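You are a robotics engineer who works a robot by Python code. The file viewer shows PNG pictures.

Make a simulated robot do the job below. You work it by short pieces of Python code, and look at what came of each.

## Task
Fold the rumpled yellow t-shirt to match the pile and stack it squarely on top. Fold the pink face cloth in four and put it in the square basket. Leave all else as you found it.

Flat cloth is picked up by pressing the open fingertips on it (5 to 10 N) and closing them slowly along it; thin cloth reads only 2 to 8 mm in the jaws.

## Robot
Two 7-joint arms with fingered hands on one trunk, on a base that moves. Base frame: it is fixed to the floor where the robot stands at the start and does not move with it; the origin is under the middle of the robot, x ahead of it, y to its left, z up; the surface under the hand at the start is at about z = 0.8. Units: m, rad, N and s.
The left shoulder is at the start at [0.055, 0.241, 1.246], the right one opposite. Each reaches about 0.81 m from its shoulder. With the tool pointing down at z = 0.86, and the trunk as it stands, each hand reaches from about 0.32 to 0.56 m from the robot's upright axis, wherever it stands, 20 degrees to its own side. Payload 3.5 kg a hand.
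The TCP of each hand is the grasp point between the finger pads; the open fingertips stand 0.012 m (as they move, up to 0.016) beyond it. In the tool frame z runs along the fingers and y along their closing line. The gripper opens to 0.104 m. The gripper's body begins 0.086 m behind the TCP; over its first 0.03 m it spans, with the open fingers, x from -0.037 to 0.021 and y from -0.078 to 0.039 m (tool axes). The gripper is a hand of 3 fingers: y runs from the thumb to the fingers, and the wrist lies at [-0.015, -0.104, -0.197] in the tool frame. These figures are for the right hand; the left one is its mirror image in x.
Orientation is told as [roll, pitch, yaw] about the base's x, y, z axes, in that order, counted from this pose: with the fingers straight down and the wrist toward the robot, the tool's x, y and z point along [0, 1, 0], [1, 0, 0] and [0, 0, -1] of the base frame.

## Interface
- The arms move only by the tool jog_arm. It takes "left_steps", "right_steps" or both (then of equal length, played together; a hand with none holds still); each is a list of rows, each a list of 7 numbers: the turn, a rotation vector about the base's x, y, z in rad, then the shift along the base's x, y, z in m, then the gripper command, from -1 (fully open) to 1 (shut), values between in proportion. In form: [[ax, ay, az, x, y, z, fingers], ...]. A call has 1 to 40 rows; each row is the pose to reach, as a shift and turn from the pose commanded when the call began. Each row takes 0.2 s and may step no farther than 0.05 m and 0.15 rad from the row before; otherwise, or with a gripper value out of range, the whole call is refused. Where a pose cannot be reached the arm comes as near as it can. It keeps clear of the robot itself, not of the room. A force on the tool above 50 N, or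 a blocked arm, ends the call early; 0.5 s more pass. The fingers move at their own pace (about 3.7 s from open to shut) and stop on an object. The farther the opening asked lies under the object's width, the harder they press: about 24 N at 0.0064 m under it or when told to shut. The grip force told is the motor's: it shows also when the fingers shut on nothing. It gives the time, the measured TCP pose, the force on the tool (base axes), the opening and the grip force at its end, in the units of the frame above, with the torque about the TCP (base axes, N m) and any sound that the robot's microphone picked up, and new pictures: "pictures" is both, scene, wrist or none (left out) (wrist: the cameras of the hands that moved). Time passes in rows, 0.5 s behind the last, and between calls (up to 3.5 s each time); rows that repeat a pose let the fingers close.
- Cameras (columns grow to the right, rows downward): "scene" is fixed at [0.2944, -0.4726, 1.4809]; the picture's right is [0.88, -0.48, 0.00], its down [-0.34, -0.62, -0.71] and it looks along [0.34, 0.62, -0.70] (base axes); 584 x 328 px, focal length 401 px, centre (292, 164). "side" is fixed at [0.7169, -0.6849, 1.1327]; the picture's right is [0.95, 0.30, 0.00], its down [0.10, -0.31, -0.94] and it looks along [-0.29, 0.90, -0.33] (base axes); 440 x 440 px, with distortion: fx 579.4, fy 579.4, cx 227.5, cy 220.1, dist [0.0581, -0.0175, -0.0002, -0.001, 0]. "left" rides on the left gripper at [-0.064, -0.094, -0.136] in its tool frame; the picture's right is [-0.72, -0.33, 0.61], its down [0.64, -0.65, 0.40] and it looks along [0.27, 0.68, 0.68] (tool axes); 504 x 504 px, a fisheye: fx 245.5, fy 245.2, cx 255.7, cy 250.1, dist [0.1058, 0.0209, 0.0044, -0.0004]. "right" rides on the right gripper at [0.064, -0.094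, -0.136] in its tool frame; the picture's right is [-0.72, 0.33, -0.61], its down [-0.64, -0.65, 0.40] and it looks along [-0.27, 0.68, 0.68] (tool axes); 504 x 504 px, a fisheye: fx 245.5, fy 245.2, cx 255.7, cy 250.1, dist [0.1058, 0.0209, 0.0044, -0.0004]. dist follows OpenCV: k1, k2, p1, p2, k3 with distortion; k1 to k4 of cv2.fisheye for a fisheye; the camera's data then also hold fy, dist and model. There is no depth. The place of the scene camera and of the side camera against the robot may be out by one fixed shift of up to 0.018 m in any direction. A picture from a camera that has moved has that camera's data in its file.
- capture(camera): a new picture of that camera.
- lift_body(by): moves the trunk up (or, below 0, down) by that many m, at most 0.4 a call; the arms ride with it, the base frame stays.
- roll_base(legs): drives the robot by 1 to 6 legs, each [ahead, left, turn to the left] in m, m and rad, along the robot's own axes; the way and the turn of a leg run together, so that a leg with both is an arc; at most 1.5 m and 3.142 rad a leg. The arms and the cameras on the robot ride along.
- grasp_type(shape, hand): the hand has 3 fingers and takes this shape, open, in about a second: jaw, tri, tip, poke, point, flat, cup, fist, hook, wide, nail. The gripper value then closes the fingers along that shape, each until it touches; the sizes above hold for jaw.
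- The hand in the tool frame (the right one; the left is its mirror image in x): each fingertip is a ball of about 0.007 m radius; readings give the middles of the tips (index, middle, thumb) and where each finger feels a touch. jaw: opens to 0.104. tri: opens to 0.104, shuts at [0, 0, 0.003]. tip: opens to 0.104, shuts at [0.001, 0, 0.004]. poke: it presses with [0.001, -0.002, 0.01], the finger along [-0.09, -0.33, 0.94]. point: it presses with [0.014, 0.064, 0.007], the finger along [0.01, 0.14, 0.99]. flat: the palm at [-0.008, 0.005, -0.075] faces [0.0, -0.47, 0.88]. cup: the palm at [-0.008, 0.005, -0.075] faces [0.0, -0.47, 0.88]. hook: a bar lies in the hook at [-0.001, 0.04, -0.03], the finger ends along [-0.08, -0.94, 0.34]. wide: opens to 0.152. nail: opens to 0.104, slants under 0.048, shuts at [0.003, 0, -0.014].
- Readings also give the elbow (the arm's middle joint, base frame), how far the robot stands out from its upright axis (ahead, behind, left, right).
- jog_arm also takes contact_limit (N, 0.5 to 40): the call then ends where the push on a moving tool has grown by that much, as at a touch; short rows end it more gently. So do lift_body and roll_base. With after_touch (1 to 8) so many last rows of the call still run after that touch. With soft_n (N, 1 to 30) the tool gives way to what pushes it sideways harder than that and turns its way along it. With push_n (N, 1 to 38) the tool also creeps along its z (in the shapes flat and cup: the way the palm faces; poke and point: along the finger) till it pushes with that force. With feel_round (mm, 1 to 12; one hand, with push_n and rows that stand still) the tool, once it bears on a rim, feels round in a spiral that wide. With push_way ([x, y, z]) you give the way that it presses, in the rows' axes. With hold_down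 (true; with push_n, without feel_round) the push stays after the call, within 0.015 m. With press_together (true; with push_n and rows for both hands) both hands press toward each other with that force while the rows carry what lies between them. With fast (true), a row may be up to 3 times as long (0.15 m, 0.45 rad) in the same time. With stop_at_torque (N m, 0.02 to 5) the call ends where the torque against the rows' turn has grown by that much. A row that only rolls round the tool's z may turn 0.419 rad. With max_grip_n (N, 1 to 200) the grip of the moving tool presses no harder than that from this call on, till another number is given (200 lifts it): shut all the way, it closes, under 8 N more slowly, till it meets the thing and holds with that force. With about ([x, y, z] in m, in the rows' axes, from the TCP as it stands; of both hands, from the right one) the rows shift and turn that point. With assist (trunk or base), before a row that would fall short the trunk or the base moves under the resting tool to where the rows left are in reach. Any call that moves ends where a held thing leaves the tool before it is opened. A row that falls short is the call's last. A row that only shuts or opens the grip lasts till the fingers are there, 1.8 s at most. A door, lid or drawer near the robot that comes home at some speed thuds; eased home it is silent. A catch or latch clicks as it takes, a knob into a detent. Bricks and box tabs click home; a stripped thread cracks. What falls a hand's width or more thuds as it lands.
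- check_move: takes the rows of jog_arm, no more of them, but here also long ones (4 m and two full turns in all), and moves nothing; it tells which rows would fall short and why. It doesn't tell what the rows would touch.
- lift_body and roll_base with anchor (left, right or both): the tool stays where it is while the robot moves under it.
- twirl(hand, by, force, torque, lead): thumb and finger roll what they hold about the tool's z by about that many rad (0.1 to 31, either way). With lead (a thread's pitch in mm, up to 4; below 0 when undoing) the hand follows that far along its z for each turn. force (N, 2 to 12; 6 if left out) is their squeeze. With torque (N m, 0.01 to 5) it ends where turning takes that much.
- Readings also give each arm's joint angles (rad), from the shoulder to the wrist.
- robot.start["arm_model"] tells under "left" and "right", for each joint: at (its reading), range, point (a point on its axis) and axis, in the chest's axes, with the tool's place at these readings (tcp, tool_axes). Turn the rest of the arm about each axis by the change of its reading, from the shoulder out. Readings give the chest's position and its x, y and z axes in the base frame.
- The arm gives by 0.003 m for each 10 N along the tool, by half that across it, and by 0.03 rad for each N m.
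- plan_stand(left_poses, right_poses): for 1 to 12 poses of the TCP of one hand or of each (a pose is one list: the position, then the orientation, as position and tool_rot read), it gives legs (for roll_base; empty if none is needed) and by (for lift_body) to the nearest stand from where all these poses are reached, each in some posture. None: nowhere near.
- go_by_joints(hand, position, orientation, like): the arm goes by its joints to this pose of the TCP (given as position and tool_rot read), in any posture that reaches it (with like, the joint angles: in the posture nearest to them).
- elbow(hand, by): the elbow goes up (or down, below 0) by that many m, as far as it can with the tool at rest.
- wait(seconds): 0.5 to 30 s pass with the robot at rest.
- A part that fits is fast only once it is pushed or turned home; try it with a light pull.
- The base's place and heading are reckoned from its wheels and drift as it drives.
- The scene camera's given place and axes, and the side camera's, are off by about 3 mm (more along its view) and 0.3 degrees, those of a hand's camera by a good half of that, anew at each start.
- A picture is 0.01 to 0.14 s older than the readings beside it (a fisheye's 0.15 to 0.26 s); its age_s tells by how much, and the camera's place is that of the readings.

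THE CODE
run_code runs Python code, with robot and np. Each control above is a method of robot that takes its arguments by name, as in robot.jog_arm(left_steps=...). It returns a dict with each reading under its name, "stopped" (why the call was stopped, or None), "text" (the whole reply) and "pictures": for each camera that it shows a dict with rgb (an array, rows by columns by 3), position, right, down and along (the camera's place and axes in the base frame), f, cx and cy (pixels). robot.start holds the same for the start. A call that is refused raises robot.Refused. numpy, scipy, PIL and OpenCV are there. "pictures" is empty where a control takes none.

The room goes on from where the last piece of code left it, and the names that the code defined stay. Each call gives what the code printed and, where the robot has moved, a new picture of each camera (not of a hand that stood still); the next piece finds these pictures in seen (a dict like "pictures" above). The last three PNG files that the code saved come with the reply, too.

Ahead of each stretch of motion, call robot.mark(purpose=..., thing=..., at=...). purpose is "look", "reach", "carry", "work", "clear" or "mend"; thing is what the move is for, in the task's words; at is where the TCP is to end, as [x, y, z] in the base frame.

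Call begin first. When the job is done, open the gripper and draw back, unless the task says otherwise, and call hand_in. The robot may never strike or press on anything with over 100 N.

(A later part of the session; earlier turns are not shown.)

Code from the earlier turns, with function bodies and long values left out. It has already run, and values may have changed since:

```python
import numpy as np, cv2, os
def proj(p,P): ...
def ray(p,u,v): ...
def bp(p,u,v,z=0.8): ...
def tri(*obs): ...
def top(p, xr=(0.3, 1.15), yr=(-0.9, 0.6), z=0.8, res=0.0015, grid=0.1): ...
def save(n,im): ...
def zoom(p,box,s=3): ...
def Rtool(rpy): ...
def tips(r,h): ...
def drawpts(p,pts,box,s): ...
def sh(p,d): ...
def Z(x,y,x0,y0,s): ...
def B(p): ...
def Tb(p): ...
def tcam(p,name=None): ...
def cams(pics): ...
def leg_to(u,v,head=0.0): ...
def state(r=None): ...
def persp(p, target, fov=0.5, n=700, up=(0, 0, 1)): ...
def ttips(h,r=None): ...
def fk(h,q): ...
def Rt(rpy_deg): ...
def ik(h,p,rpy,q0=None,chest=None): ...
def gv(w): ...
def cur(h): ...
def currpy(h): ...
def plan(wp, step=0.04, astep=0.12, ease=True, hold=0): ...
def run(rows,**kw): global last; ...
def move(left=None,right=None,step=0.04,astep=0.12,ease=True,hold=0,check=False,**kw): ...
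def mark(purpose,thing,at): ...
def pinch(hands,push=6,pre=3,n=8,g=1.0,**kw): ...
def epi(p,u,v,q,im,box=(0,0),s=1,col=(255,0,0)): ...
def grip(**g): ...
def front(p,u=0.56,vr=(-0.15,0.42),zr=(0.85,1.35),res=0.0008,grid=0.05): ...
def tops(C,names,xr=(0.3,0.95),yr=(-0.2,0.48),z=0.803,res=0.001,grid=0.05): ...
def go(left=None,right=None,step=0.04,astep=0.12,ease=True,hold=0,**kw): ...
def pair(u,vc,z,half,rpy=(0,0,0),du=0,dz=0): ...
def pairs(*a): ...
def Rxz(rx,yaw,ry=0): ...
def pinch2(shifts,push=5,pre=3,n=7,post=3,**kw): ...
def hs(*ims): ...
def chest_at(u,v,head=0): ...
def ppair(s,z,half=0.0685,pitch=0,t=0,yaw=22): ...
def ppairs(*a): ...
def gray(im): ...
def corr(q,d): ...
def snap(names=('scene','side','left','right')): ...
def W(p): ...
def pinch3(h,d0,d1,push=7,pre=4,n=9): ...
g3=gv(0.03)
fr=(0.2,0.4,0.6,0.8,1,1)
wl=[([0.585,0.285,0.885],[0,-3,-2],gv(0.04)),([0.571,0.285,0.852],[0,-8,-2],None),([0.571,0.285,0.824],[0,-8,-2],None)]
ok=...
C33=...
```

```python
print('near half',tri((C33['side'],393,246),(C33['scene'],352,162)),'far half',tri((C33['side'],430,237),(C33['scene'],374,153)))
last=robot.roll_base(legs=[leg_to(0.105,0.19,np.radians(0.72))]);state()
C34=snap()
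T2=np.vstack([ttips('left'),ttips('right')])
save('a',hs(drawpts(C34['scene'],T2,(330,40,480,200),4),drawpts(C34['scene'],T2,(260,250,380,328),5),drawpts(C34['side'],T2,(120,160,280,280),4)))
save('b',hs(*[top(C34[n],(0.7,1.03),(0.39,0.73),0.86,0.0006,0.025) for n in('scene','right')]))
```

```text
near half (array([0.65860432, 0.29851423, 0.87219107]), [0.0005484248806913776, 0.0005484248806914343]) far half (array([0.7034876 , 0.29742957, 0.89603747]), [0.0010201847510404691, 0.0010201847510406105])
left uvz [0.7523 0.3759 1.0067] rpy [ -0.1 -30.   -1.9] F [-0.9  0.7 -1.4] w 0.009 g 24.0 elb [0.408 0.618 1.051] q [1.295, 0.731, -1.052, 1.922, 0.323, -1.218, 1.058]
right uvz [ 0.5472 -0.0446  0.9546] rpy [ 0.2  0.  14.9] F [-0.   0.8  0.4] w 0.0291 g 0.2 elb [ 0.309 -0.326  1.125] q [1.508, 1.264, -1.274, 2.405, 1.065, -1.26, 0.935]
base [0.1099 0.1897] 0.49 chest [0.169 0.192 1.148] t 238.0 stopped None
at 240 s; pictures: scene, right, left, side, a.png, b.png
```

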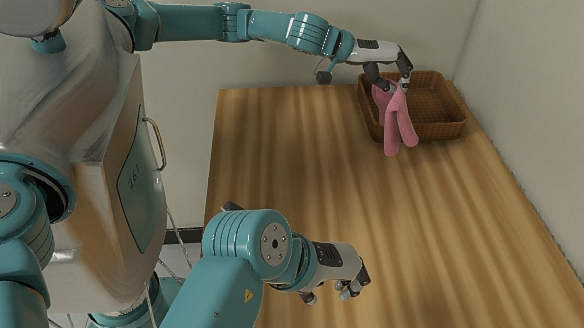

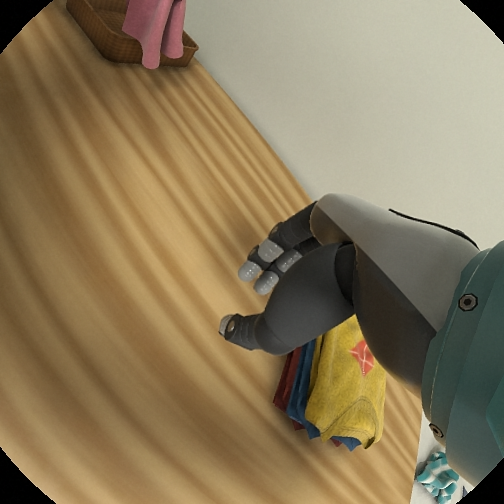

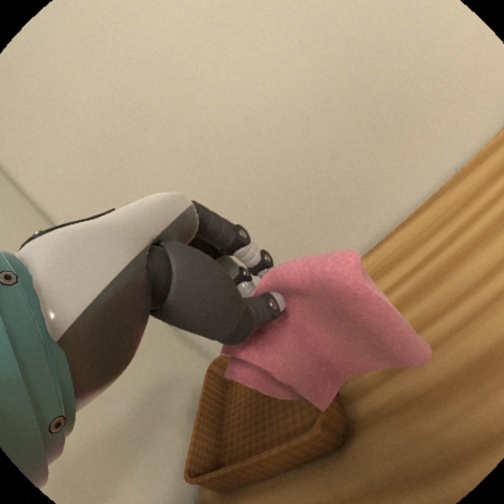

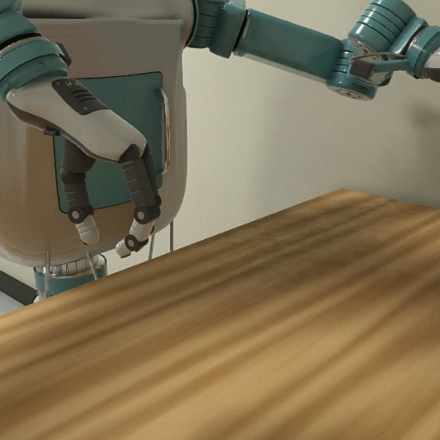

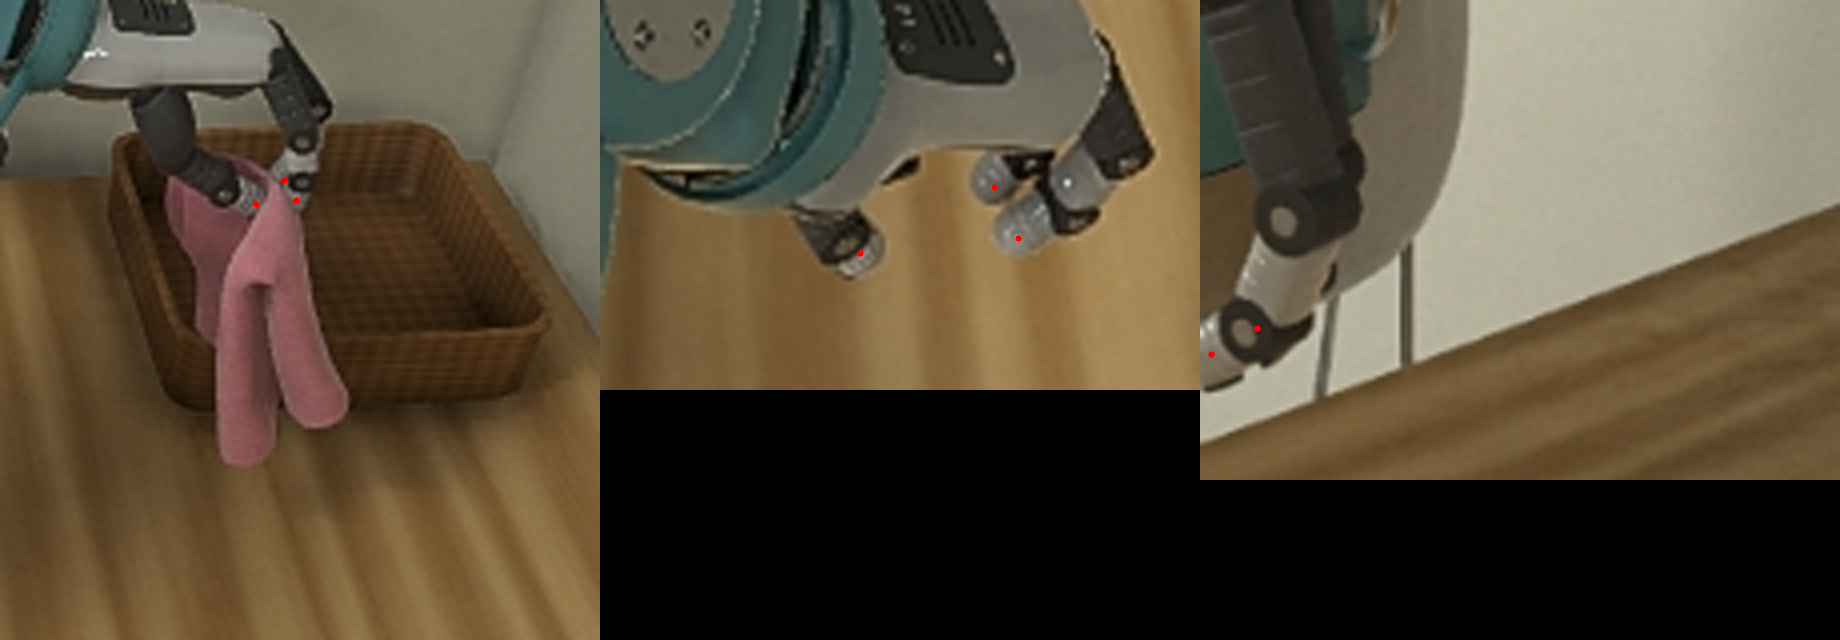

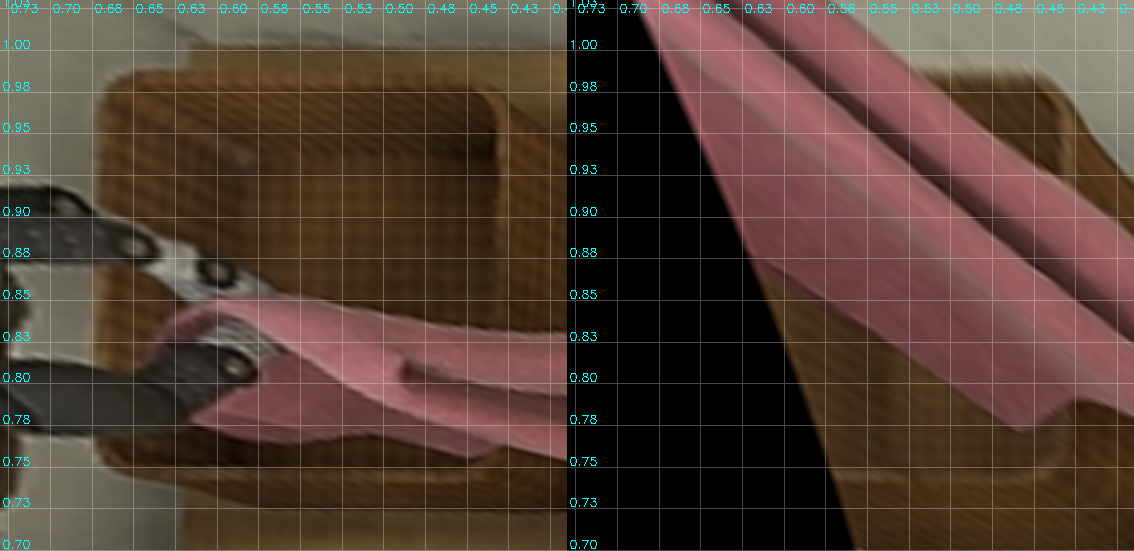

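```python
state()
import inspect
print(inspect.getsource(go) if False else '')
C=snap(['scene','side','left'])
save('a.png', C['scene']['rgb']); save('b.png', C['left']['rgb']); save('c.png', C['side']['rgb'])
for p,r in [((0.92,0.551,1.01),(0,-35,-2)),((0.925,0.551,0.95),(0,-35,-2)),((0.905,0.551,0.93),(0,-33,-2)),((0.86,0.551,0.89),(0,-22,-2)),((0.83,0.551,0.855),(0,-12,-2)),((0.816,0.551,0.832),(0,-3,-2))]:
    print(p,r,ik('left',p,r))
```

```text
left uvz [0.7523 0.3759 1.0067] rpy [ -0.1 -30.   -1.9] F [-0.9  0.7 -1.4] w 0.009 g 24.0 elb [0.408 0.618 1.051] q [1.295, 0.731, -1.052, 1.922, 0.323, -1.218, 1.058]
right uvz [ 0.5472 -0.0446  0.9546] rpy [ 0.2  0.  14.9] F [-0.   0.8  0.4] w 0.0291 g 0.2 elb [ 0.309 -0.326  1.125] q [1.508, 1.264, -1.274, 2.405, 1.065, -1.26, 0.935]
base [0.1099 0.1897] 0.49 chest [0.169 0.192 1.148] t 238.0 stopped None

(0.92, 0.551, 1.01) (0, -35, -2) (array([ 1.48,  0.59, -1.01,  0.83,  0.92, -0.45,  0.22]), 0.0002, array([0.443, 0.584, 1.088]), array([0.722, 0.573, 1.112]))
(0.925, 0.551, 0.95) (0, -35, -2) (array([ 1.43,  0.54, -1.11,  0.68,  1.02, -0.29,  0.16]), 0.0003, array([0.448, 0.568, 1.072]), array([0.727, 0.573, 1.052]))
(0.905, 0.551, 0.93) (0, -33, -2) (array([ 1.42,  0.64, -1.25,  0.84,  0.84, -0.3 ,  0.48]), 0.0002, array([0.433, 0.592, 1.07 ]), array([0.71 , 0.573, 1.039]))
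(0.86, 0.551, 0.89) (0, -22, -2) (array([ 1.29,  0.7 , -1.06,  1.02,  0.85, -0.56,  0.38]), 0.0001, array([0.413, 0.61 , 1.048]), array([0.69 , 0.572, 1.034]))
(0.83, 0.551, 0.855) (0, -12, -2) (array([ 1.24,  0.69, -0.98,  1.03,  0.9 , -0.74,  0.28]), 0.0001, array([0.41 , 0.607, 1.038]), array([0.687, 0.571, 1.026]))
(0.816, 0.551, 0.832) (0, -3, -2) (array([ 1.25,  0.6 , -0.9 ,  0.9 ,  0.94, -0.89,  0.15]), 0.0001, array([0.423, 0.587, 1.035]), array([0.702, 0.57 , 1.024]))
at 241 s; pictures: a.png.png, b.png.png, c.png.png
```

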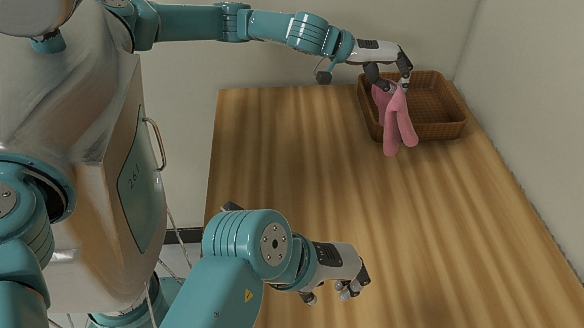

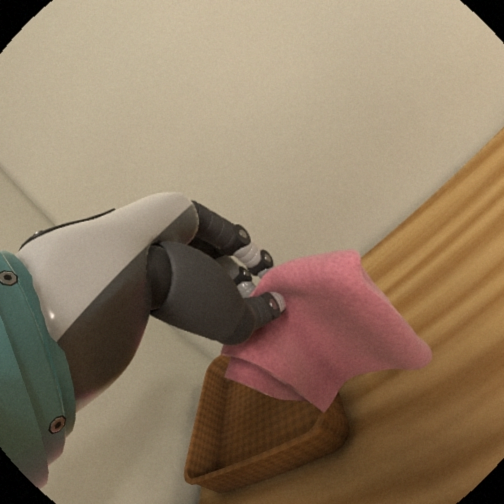

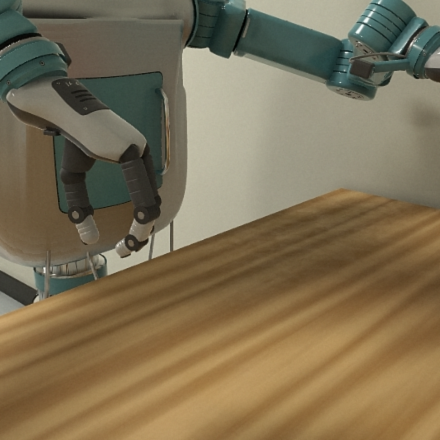

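```python
mark('carry','folded pink face cloth',(0.816,0.551,0.832))
ok=go(left=[((0.80,0.435,1.025),(0,-32,-2),None),((0.875,0.52,1.025),(0,-34,-2),None),((0.91,0.551,0.995),(0,-35,-2),None)],step=0.025)
state()
C=snap(['scene','left'])
save('a.png', zoom(C['scene'],(340,20,500,170),5)); save('b.png', C['left']['rgb'])
```

```text
left uvz [0.9108 0.5516 0.9951] rpy [ -0.2 -35.3  -1.8] F [-0.8  0.2 -1.3] w 0.0087 g 23.4 elb [0.433 0.597 1.083] q [1.456, 0.653, -1.096, 0.913, 0.85, -0.417, 0.379]
right uvz [ 0.548  -0.0445  0.9545] rpy [ 0.2  0.  14.9] F [-0.1  0.9  0.1] w 0.0291 g 0.1 elb [ 0.309 -0.326  1.125] q [1.506, 1.264, -1.276, 2.405, 1.063, -1.258, 0.935]
base [0.1103 0.1897] 0.49 chest [0.169 0.192 1.149] t 243.9 stopped None
at 245 s; pictures: scene, left, side, a.png.png, b.png.png
```

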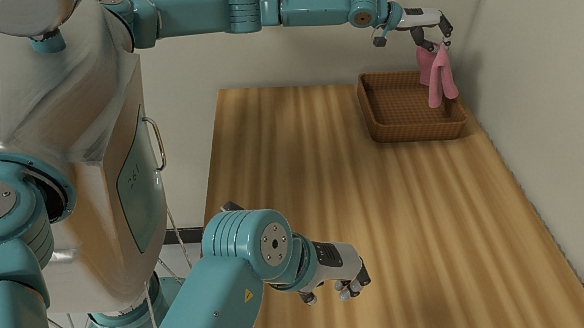

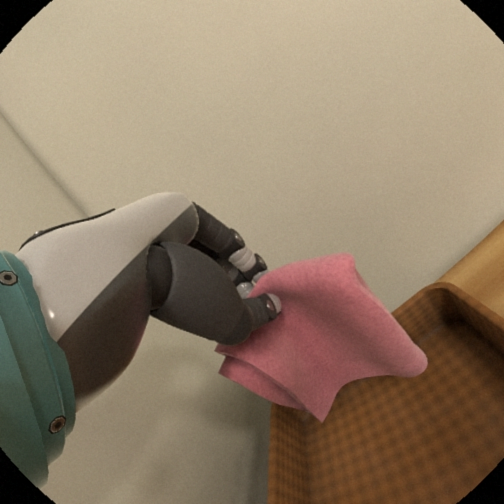

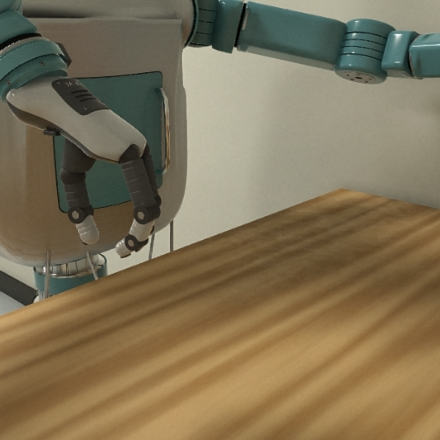

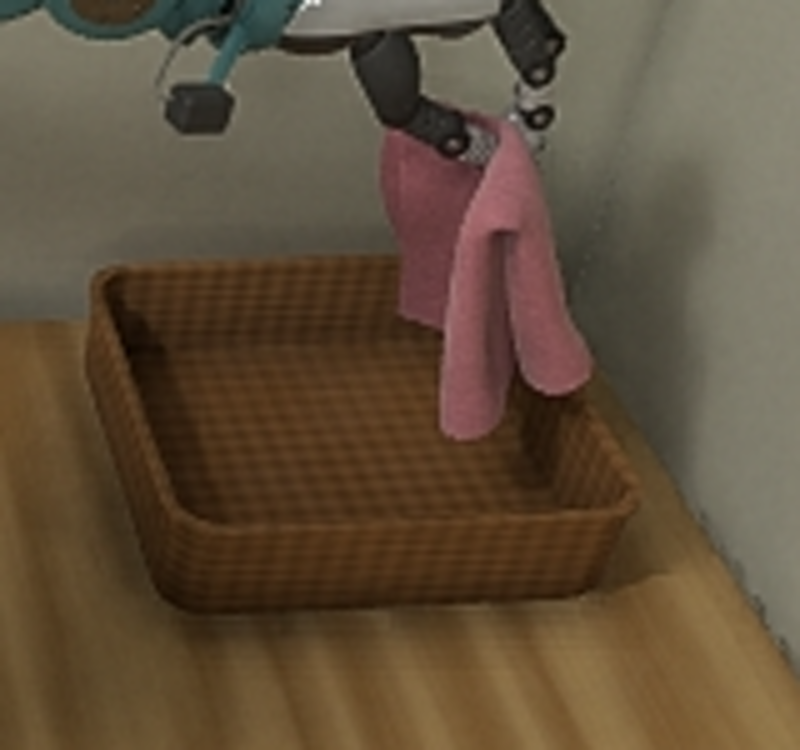

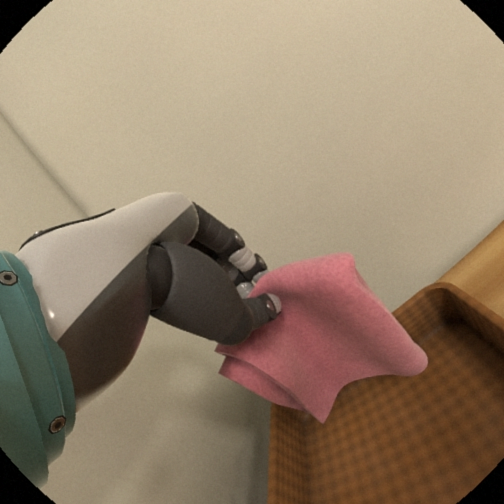

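```python
print('near-right tip',tri((C['scene'],433,107),(C['left'],424,366)))
print('near-left corner',tri((C['scene'],420.4,83.6),(C['left'],322,421)))
print('top right',tri((C['scene'],441,66),(C['left'],352,256)))
for v in (0.47,0.49,0.51,0.53):
    c=C['scene']
    # ray through far-half tip
    p1=np.array(bp(c,456,96,0.9)); p0=np.array(bp(c,456,96,0.85))
    t=(v-p1[1])/(p0[1]-p1[1]); print(v,p1+t*(p0-p1))
print('rim far-right corner',bp(C['scene'],467,119,0.86),bp(C['left'],447,284,0.86))
print('rim near-right corner',bp(C['scene'],376,124,0.86))
```

```text
near-right tip (array([0.90820127, 0.49576407, 0.85706365]), [0.00381248127387193, 0.0038124812738717746])
near-left corner (array([0.91030263, 0.60235816, 0.85999086]), [0.001383782964229015, 0.0013837829642288492])
top right (array([0.89552008, 0.4872913 , 0.98549063]), [0.00032922482962125714, 0.0003292248296218241])
0.47 [0.94779603 0.47       0.90970772]
0.49 [0.95982731 0.49       0.89503604]
0.51 [0.97185858 0.51       0.88036435]
0.53 [0.98388985 0.53       0.86569267]
rim far-right corner [0.97897282 0.43922625 0.86      ] [0.96183558 0.42633603 0.86      ]
rim near-right corner [0.74726705 0.43895178 0.86      ]
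at 245 s; pictures: none, as the robot has not moved
```

```python
ok=go(left=[((0.909,0.551,0.968),(0,-35,-2),None),((0.927,0.551,0.946),(0,-35,-2),None),((0.912,0.551,0.934),(0,-34,-2),None),((0.893,0.551,0.925),(0,-31,-2),None),((0.860,0.551,0.903),(0,-24,-2),None)],step=0.013)
state()
C=snap(['scene','left'])
save('a.png', zoom(C['scene'],(340,20,500,170),5))
```

```text
left uvz [0.8603 0.5504 0.9025] rpy [ -0.2 -23.6  -1.9] F [-0.7  0.2 -0.6] w 0.0071 g 24.2 elb [0.411 0.618 1.06 ] q [1.34, 0.738, -1.155, 1.07, 0.841, -0.527, 0.473]
right uvz [ 0.548  -0.0446  0.9544] rpy [ 0.2  0.  14.9] F [-0.2  1.1  0.2] w 0.0291 g 0.0 elb [ 0.309 -0.326  1.125] q [1.506, 1.264, -1.274, 2.405, 1.063, -1.258, 0.935]
base [0.1103 0.1897] 0.49 chest [0.169 0.192 1.148] t 247.8 stopped None
at 248 s; pictures: scene, left, side, a.png.png
```

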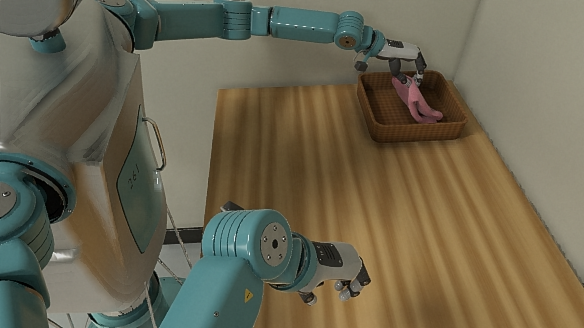

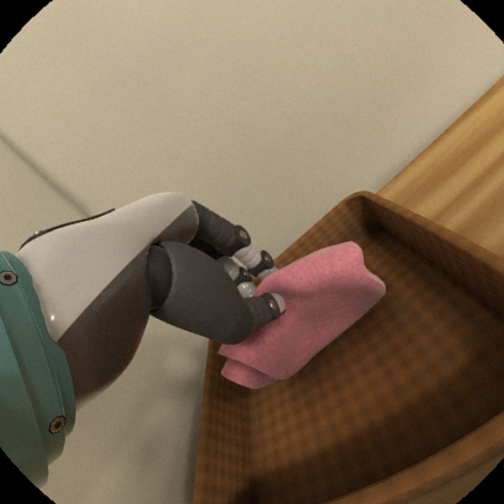

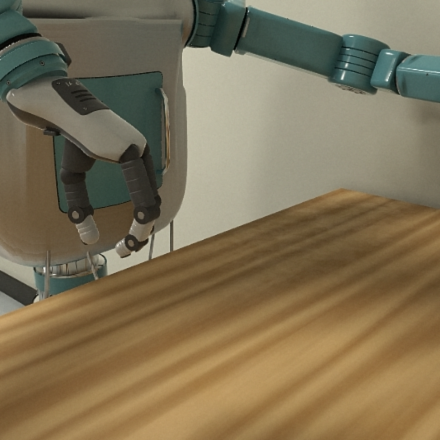

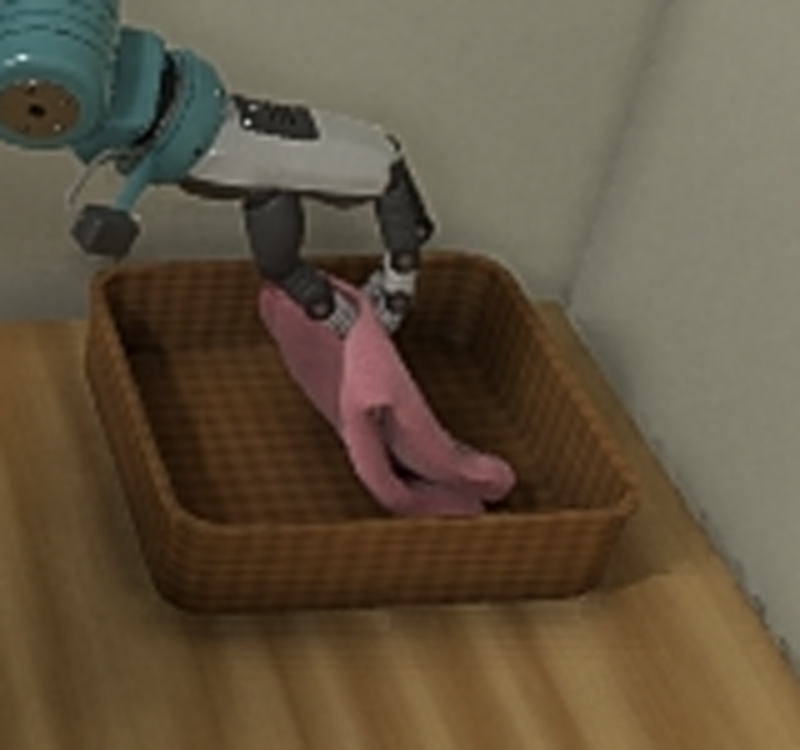

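```python
ok=go(left=[((0.832,0.551,0.872),(0,-15,-2),None),((0.817,0.551,0.848),(0,-8,-2),None),((0.812,0.551,0.832),(0,-3,-2),None)],step=0.012)
state()
C=snap(['scene','left'])
save('a.png', zoom(C['scene'],(340,20,500,170),5))
```

```text
left uvz [0.811  0.5509 0.8326] rpy [ 0.5 -3.2 -2.1] F [ 0.3 -0.2  1.8] w 0.0034 g 23.9 elb [0.421 0.604 1.057] q [1.351, 0.682, -1.204, 0.962, 1.079, -0.799, 0.269]
right uvz [ 0.5479 -0.0445  0.9544] rpy [ 0.2  0.  14.9] F [-0.2  1.   0. ] w 0.0291 g 0.0 elb [ 0.309 -0.326  1.125] q [1.506, 1.264, -1.274, 2.405, 1.063, -1.258, 0.935]
base [0.1103 0.1897] 0.49 chest [0.169 0.192 1.148] t 250.8 stopped None
at 251 s; pictures: scene, left, side, a.png.png
```

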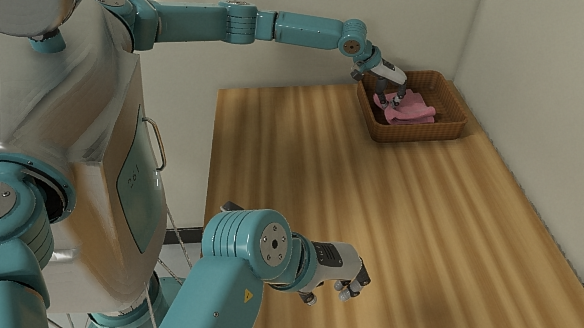

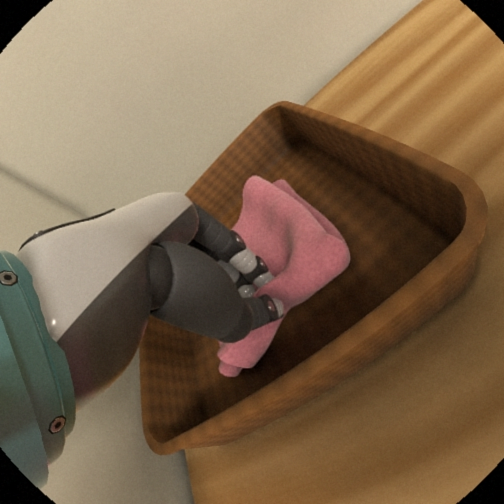

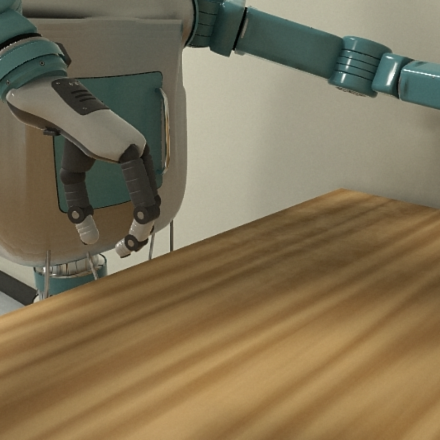

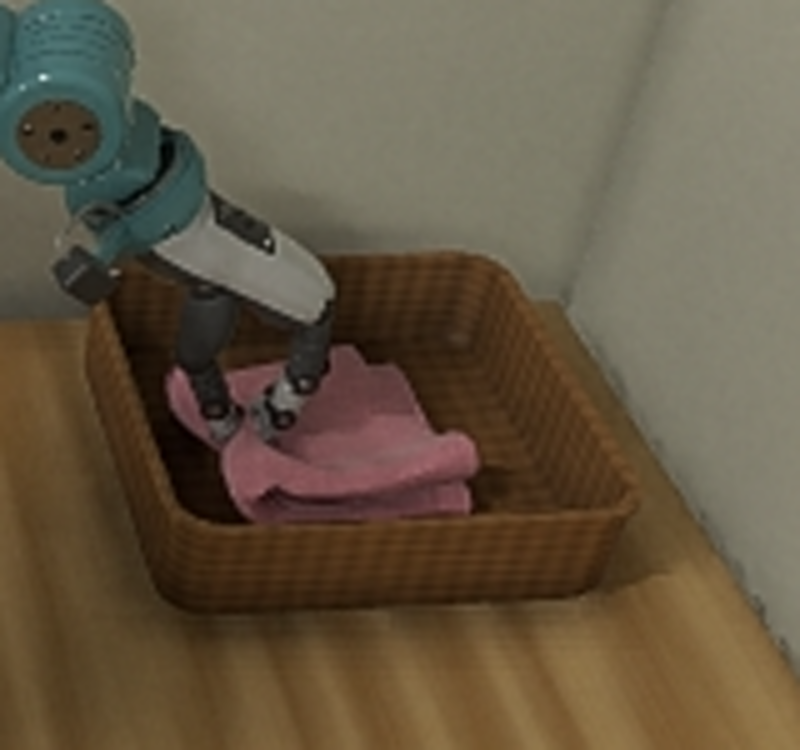

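```python
mark('clear','folded pink face cloth',(0.80,0.535,0.96))
rows=[[0,0,0,*B([0.003*f,0,0.006*f]).tolist(),1+(gv(0.028)-1)*f] for f in (0.2,0.4,0.6,0.8,1,1)]
rows+=[[0,0,0,*B([0.003+0.004*k/5,0,0.006+0.012*k]).tolist(),gv(0.028)] for k in range(1,6)]
rows+=[[0,0,0,*B([0.007-0.018*k/3,-0.016*k/3,0.066+0.062*k/3]).tolist(),gv(0.028+0.008*k)] for k in range(1,4)]
run({'left_steps':rows})
state()
C=snap(['scene','left'])
save('a.png', zoom(C['scene'],(340,20,500,170),5))
save('b.png', tops(C,['scene','left'],(0.72,1.02),(0.40,0.70),0.82,0.0005,0.05))
```

```text
left uvz [0.8002 0.5349 0.9599] rpy [ 0.5 -3.1 -2.1] F [ 0.   0.  -0.6] w 0.0499 g 0.1 elb [0.419 0.625 1.109] q [1.555, 0.766, -1.187, 1.189, 1.1, -1.087, 0.367]
right uvz [ 0.548  -0.0446  0.9544] rpy [ 0.2  0.  14.9] F [0.3 0.9 0.1] w 0.0291 g 0.1 elb [ 0.309 -0.326  1.124] q [1.508, 1.264, -1.274, 2.405, 1.065, -1.26, 0.935]
base [0.1103 0.1897] 0.49 chest [0.169 0.192 1.148] t 254.7 stopped None
at 255 s; pictures: scene, left, side, a.png.png, b.png.png
```

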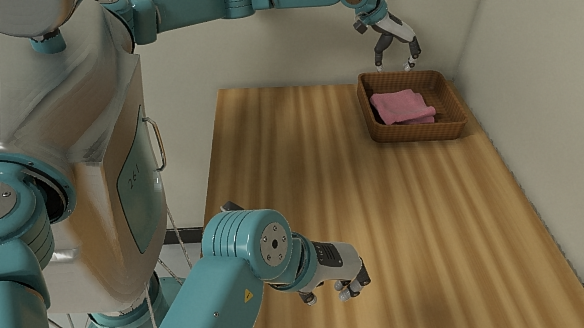

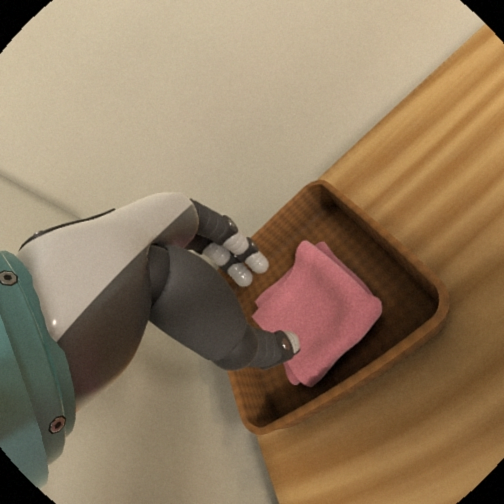

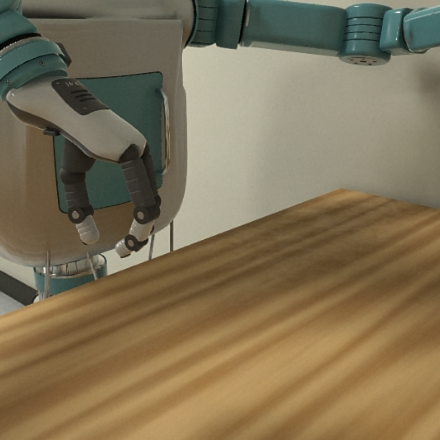

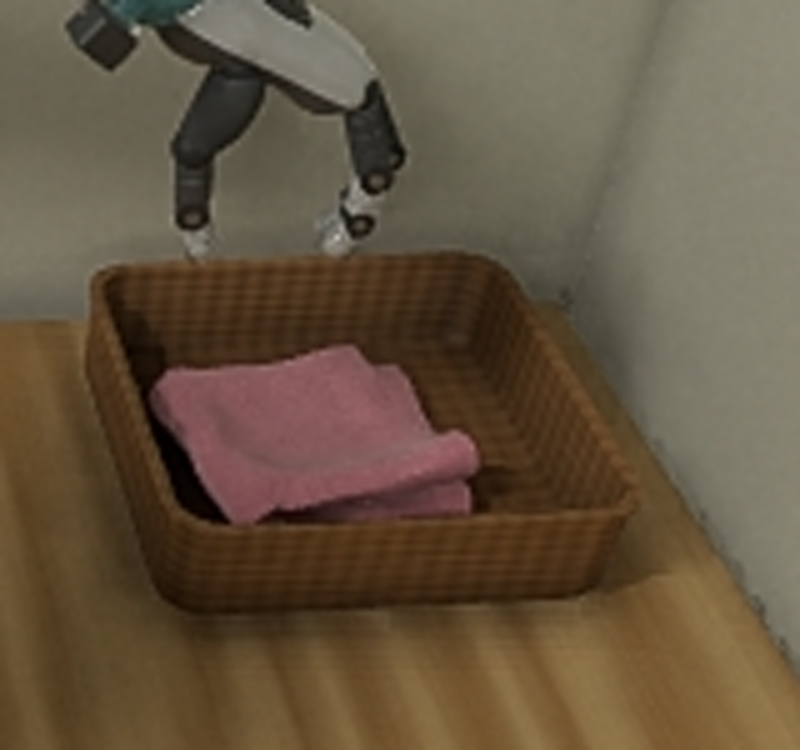

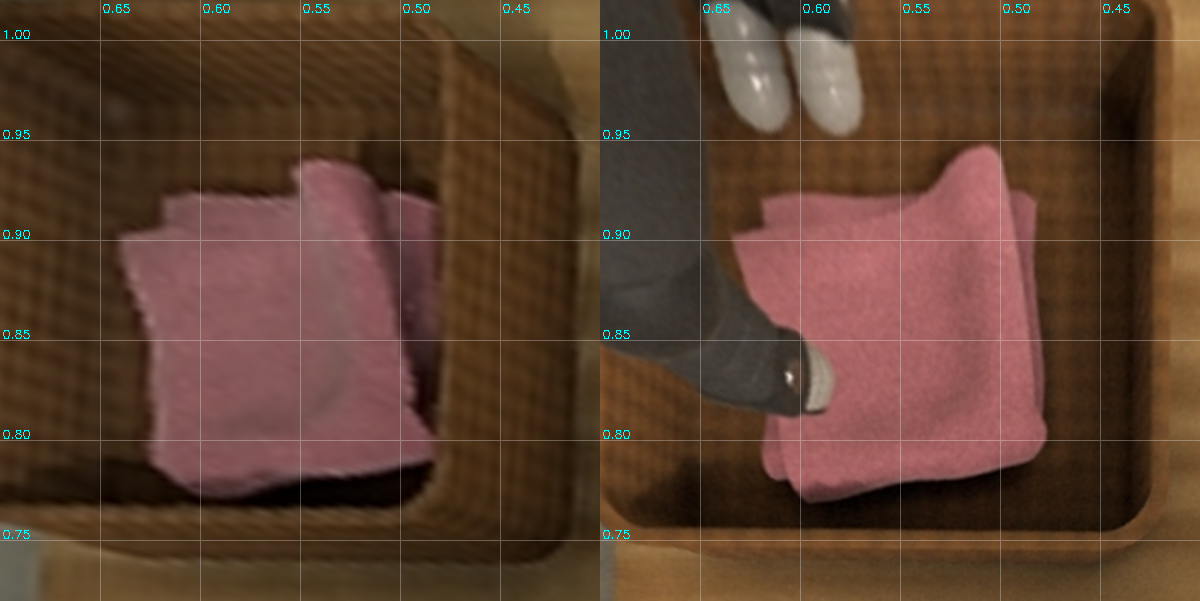

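```python
pl=persp(C['left'],(0.855,0.55,0.82),50,700)
save('a.png', pl['rgb'])
save('b.png', zoom(C['scene'],(365,80,445,135),10))
print('far right top',tri((C['scene'],433,108),(C['left'],304,242)))
print('far left top',tri((C['scene'],410.5,89.5),(C['left'],253,316)))
print('near left',tri((C['scene'],372,96),(C['left'],309,385)))
print('near right',tri((C['scene'],387,124),(C['left'],381,304)))
```

```text
far right top (array([0.91453649, 0.50118876, 0.85166721]), [0.0005035198083153895, 0.0005035198083154629])
far left top (array([0.89878794, 0.62987438, 0.82308553]), [0.0007472325678120386, 0.0007472325678118058])
near left (array([0.77107547, 0.5895545 , 0.83629309]), [0.003928104943032415, 0.003928104943032295])
near right (array([0.79343896, 0.47876063, 0.82565778]), [0.0024505237347931187, 0.002450523734793268])
at 255 s; pictures: a.png.png, b.png.png
```

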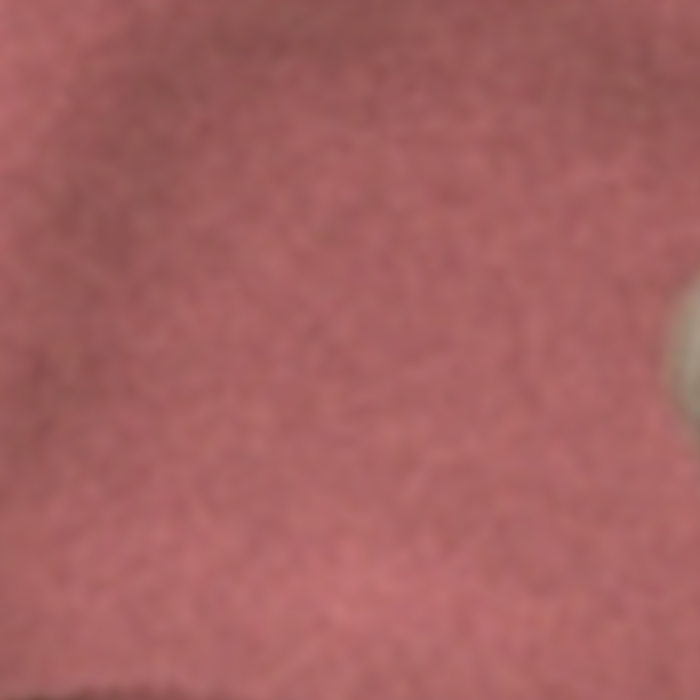

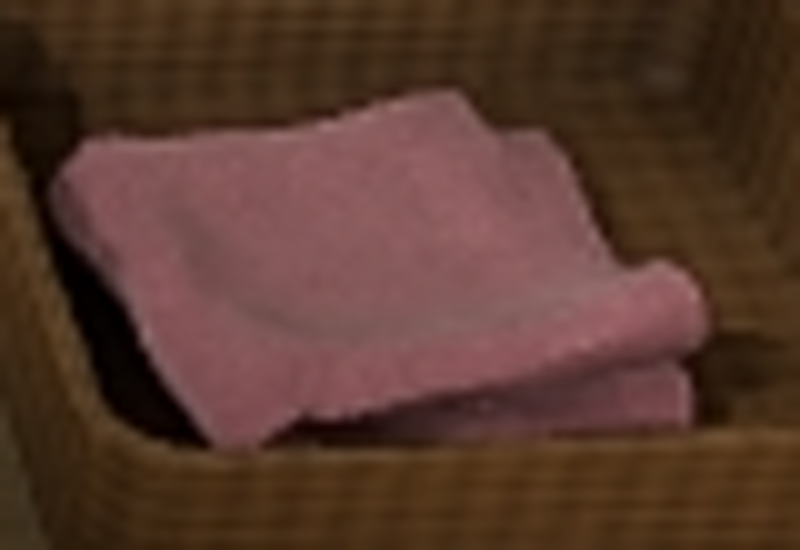

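```python
mark('clear','folded pink face cloth',(0.62,0.35,0.985))
ok=go(left=[((0.73,0.46,0.985),(0,-3,-2),gv(0.08)),((0.62,0.35,0.985),(0,-3,-2),-1)],
      right=[((0.542,-0.045,0.968),(0,0,15),gv(0.06)),((0.535,-0.045,0.985),(0,0,15),-1)],step=0.022)
state()
C=snap(['scene','side','left','right'])
save('a.png', tops(C,['right'],(0.50,0.95),(-0.52,-0.07),0.87,0.0007,0.05))
save('b.png', zoom(C['scene'],(340,20,500,170),5))
```

```text
left uvz [0.6201 0.3493 0.9854] rpy [-0.1 -3.  -2.1] F [-0.5  0.1 -0.4] w 0.1032 g 0.0 elb [0.418 0.627 1.111] q [1.567, 0.773, -1.243, 2.15, 0.899, -1.59, 1.222]
right uvz [ 0.5348 -0.0447  0.9854] rpy [ 0.2  0.  14.9] F [-0.   0.8  0.1] w 0.098 g 0.0 elb [ 0.305 -0.328  1.135] q [1.573, 1.281, -1.211, 2.445, 1.175, -1.328, 0.934]
base [0.1103 0.1897] 0.49 chest [0.169 0.192 1.148] t 258.0 stopped None
at 260 s; pictures: scene, right, left, side, a.png.png, b.png.png
```

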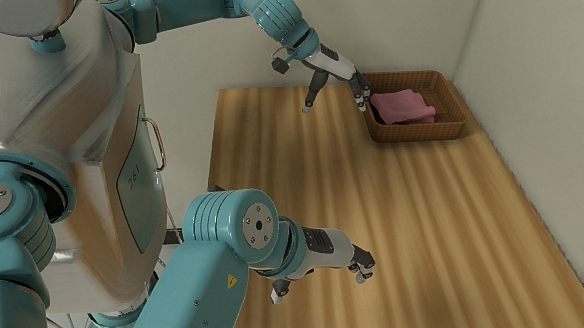

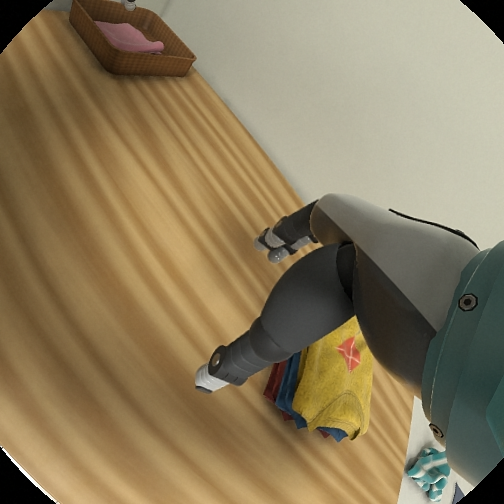

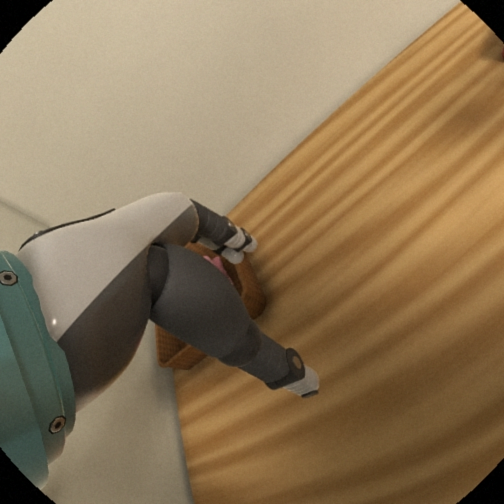

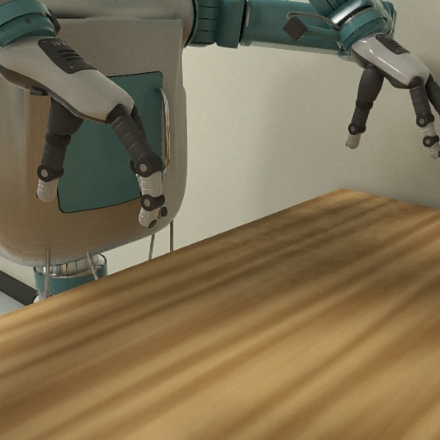

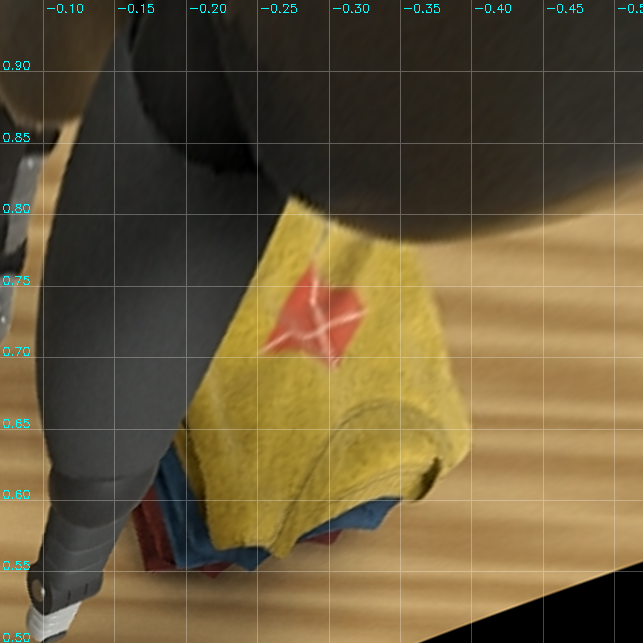

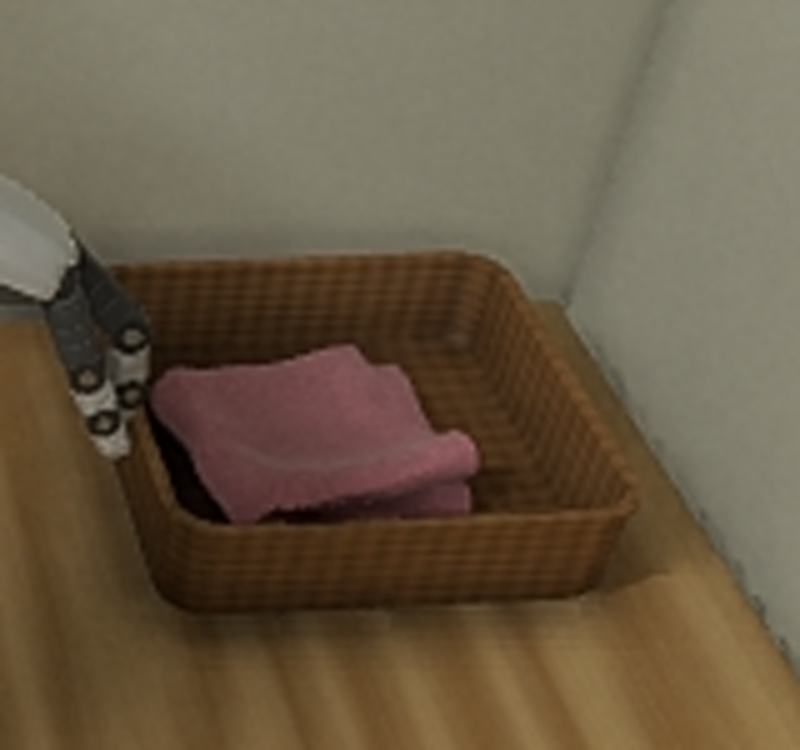

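```python
P=robot.start['pictures']
print(list(P.keys()))
save('a.png', hs(P['right']['rgb'],P['left']['rgb']))
save('b.png', zoom(C['right'],(370,400,504,504),6))
for z in (0,0.4,0.8):
    print(z,bp(C['right'],430,470,z))
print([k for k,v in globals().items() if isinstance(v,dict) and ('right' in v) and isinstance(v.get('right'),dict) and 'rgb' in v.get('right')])
```

```text
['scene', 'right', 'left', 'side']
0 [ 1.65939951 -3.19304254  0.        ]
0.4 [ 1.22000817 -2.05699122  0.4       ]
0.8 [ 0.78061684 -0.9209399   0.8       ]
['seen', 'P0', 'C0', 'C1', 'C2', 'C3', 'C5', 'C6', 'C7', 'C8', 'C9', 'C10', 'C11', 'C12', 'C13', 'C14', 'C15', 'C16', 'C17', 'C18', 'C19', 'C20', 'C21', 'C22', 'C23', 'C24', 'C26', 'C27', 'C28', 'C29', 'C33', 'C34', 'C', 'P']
at 260 s; pictures: a.png.png, b.png.png
```

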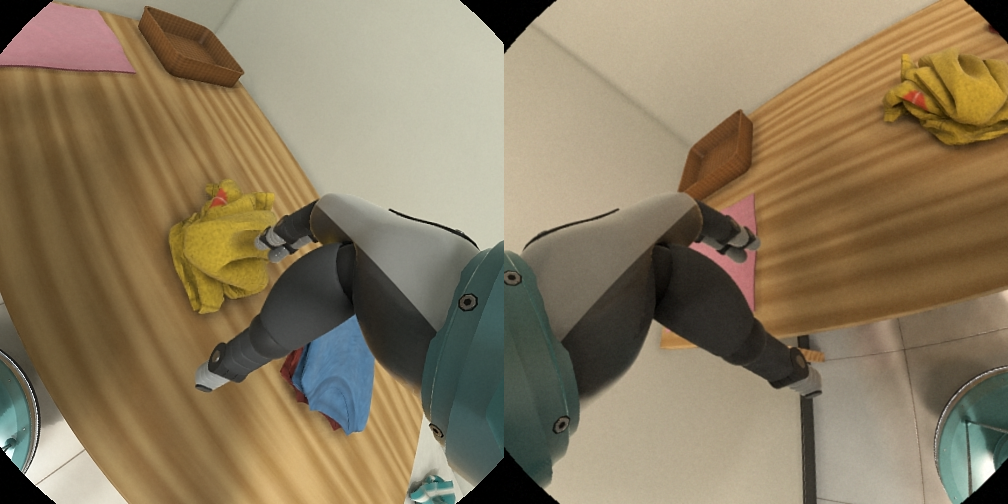

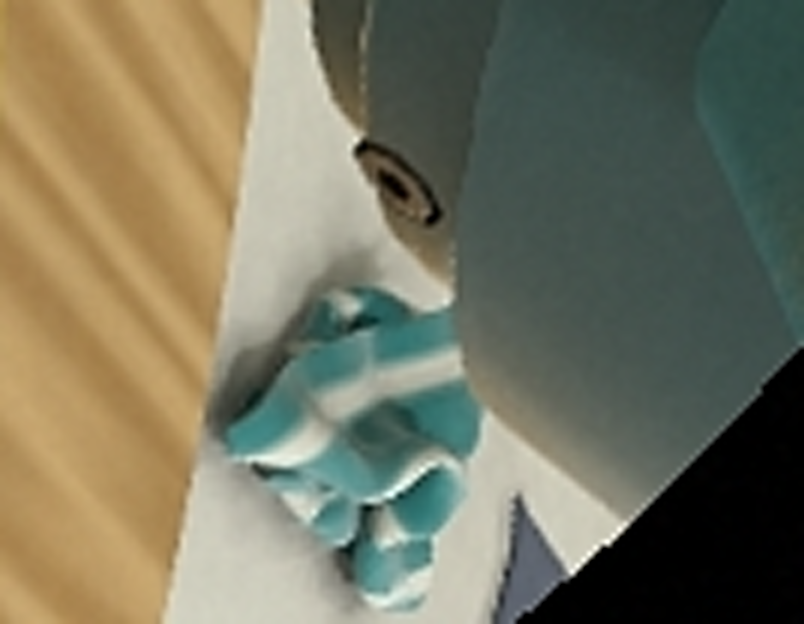

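Request:
hand_in()

```text
Handed in.
```

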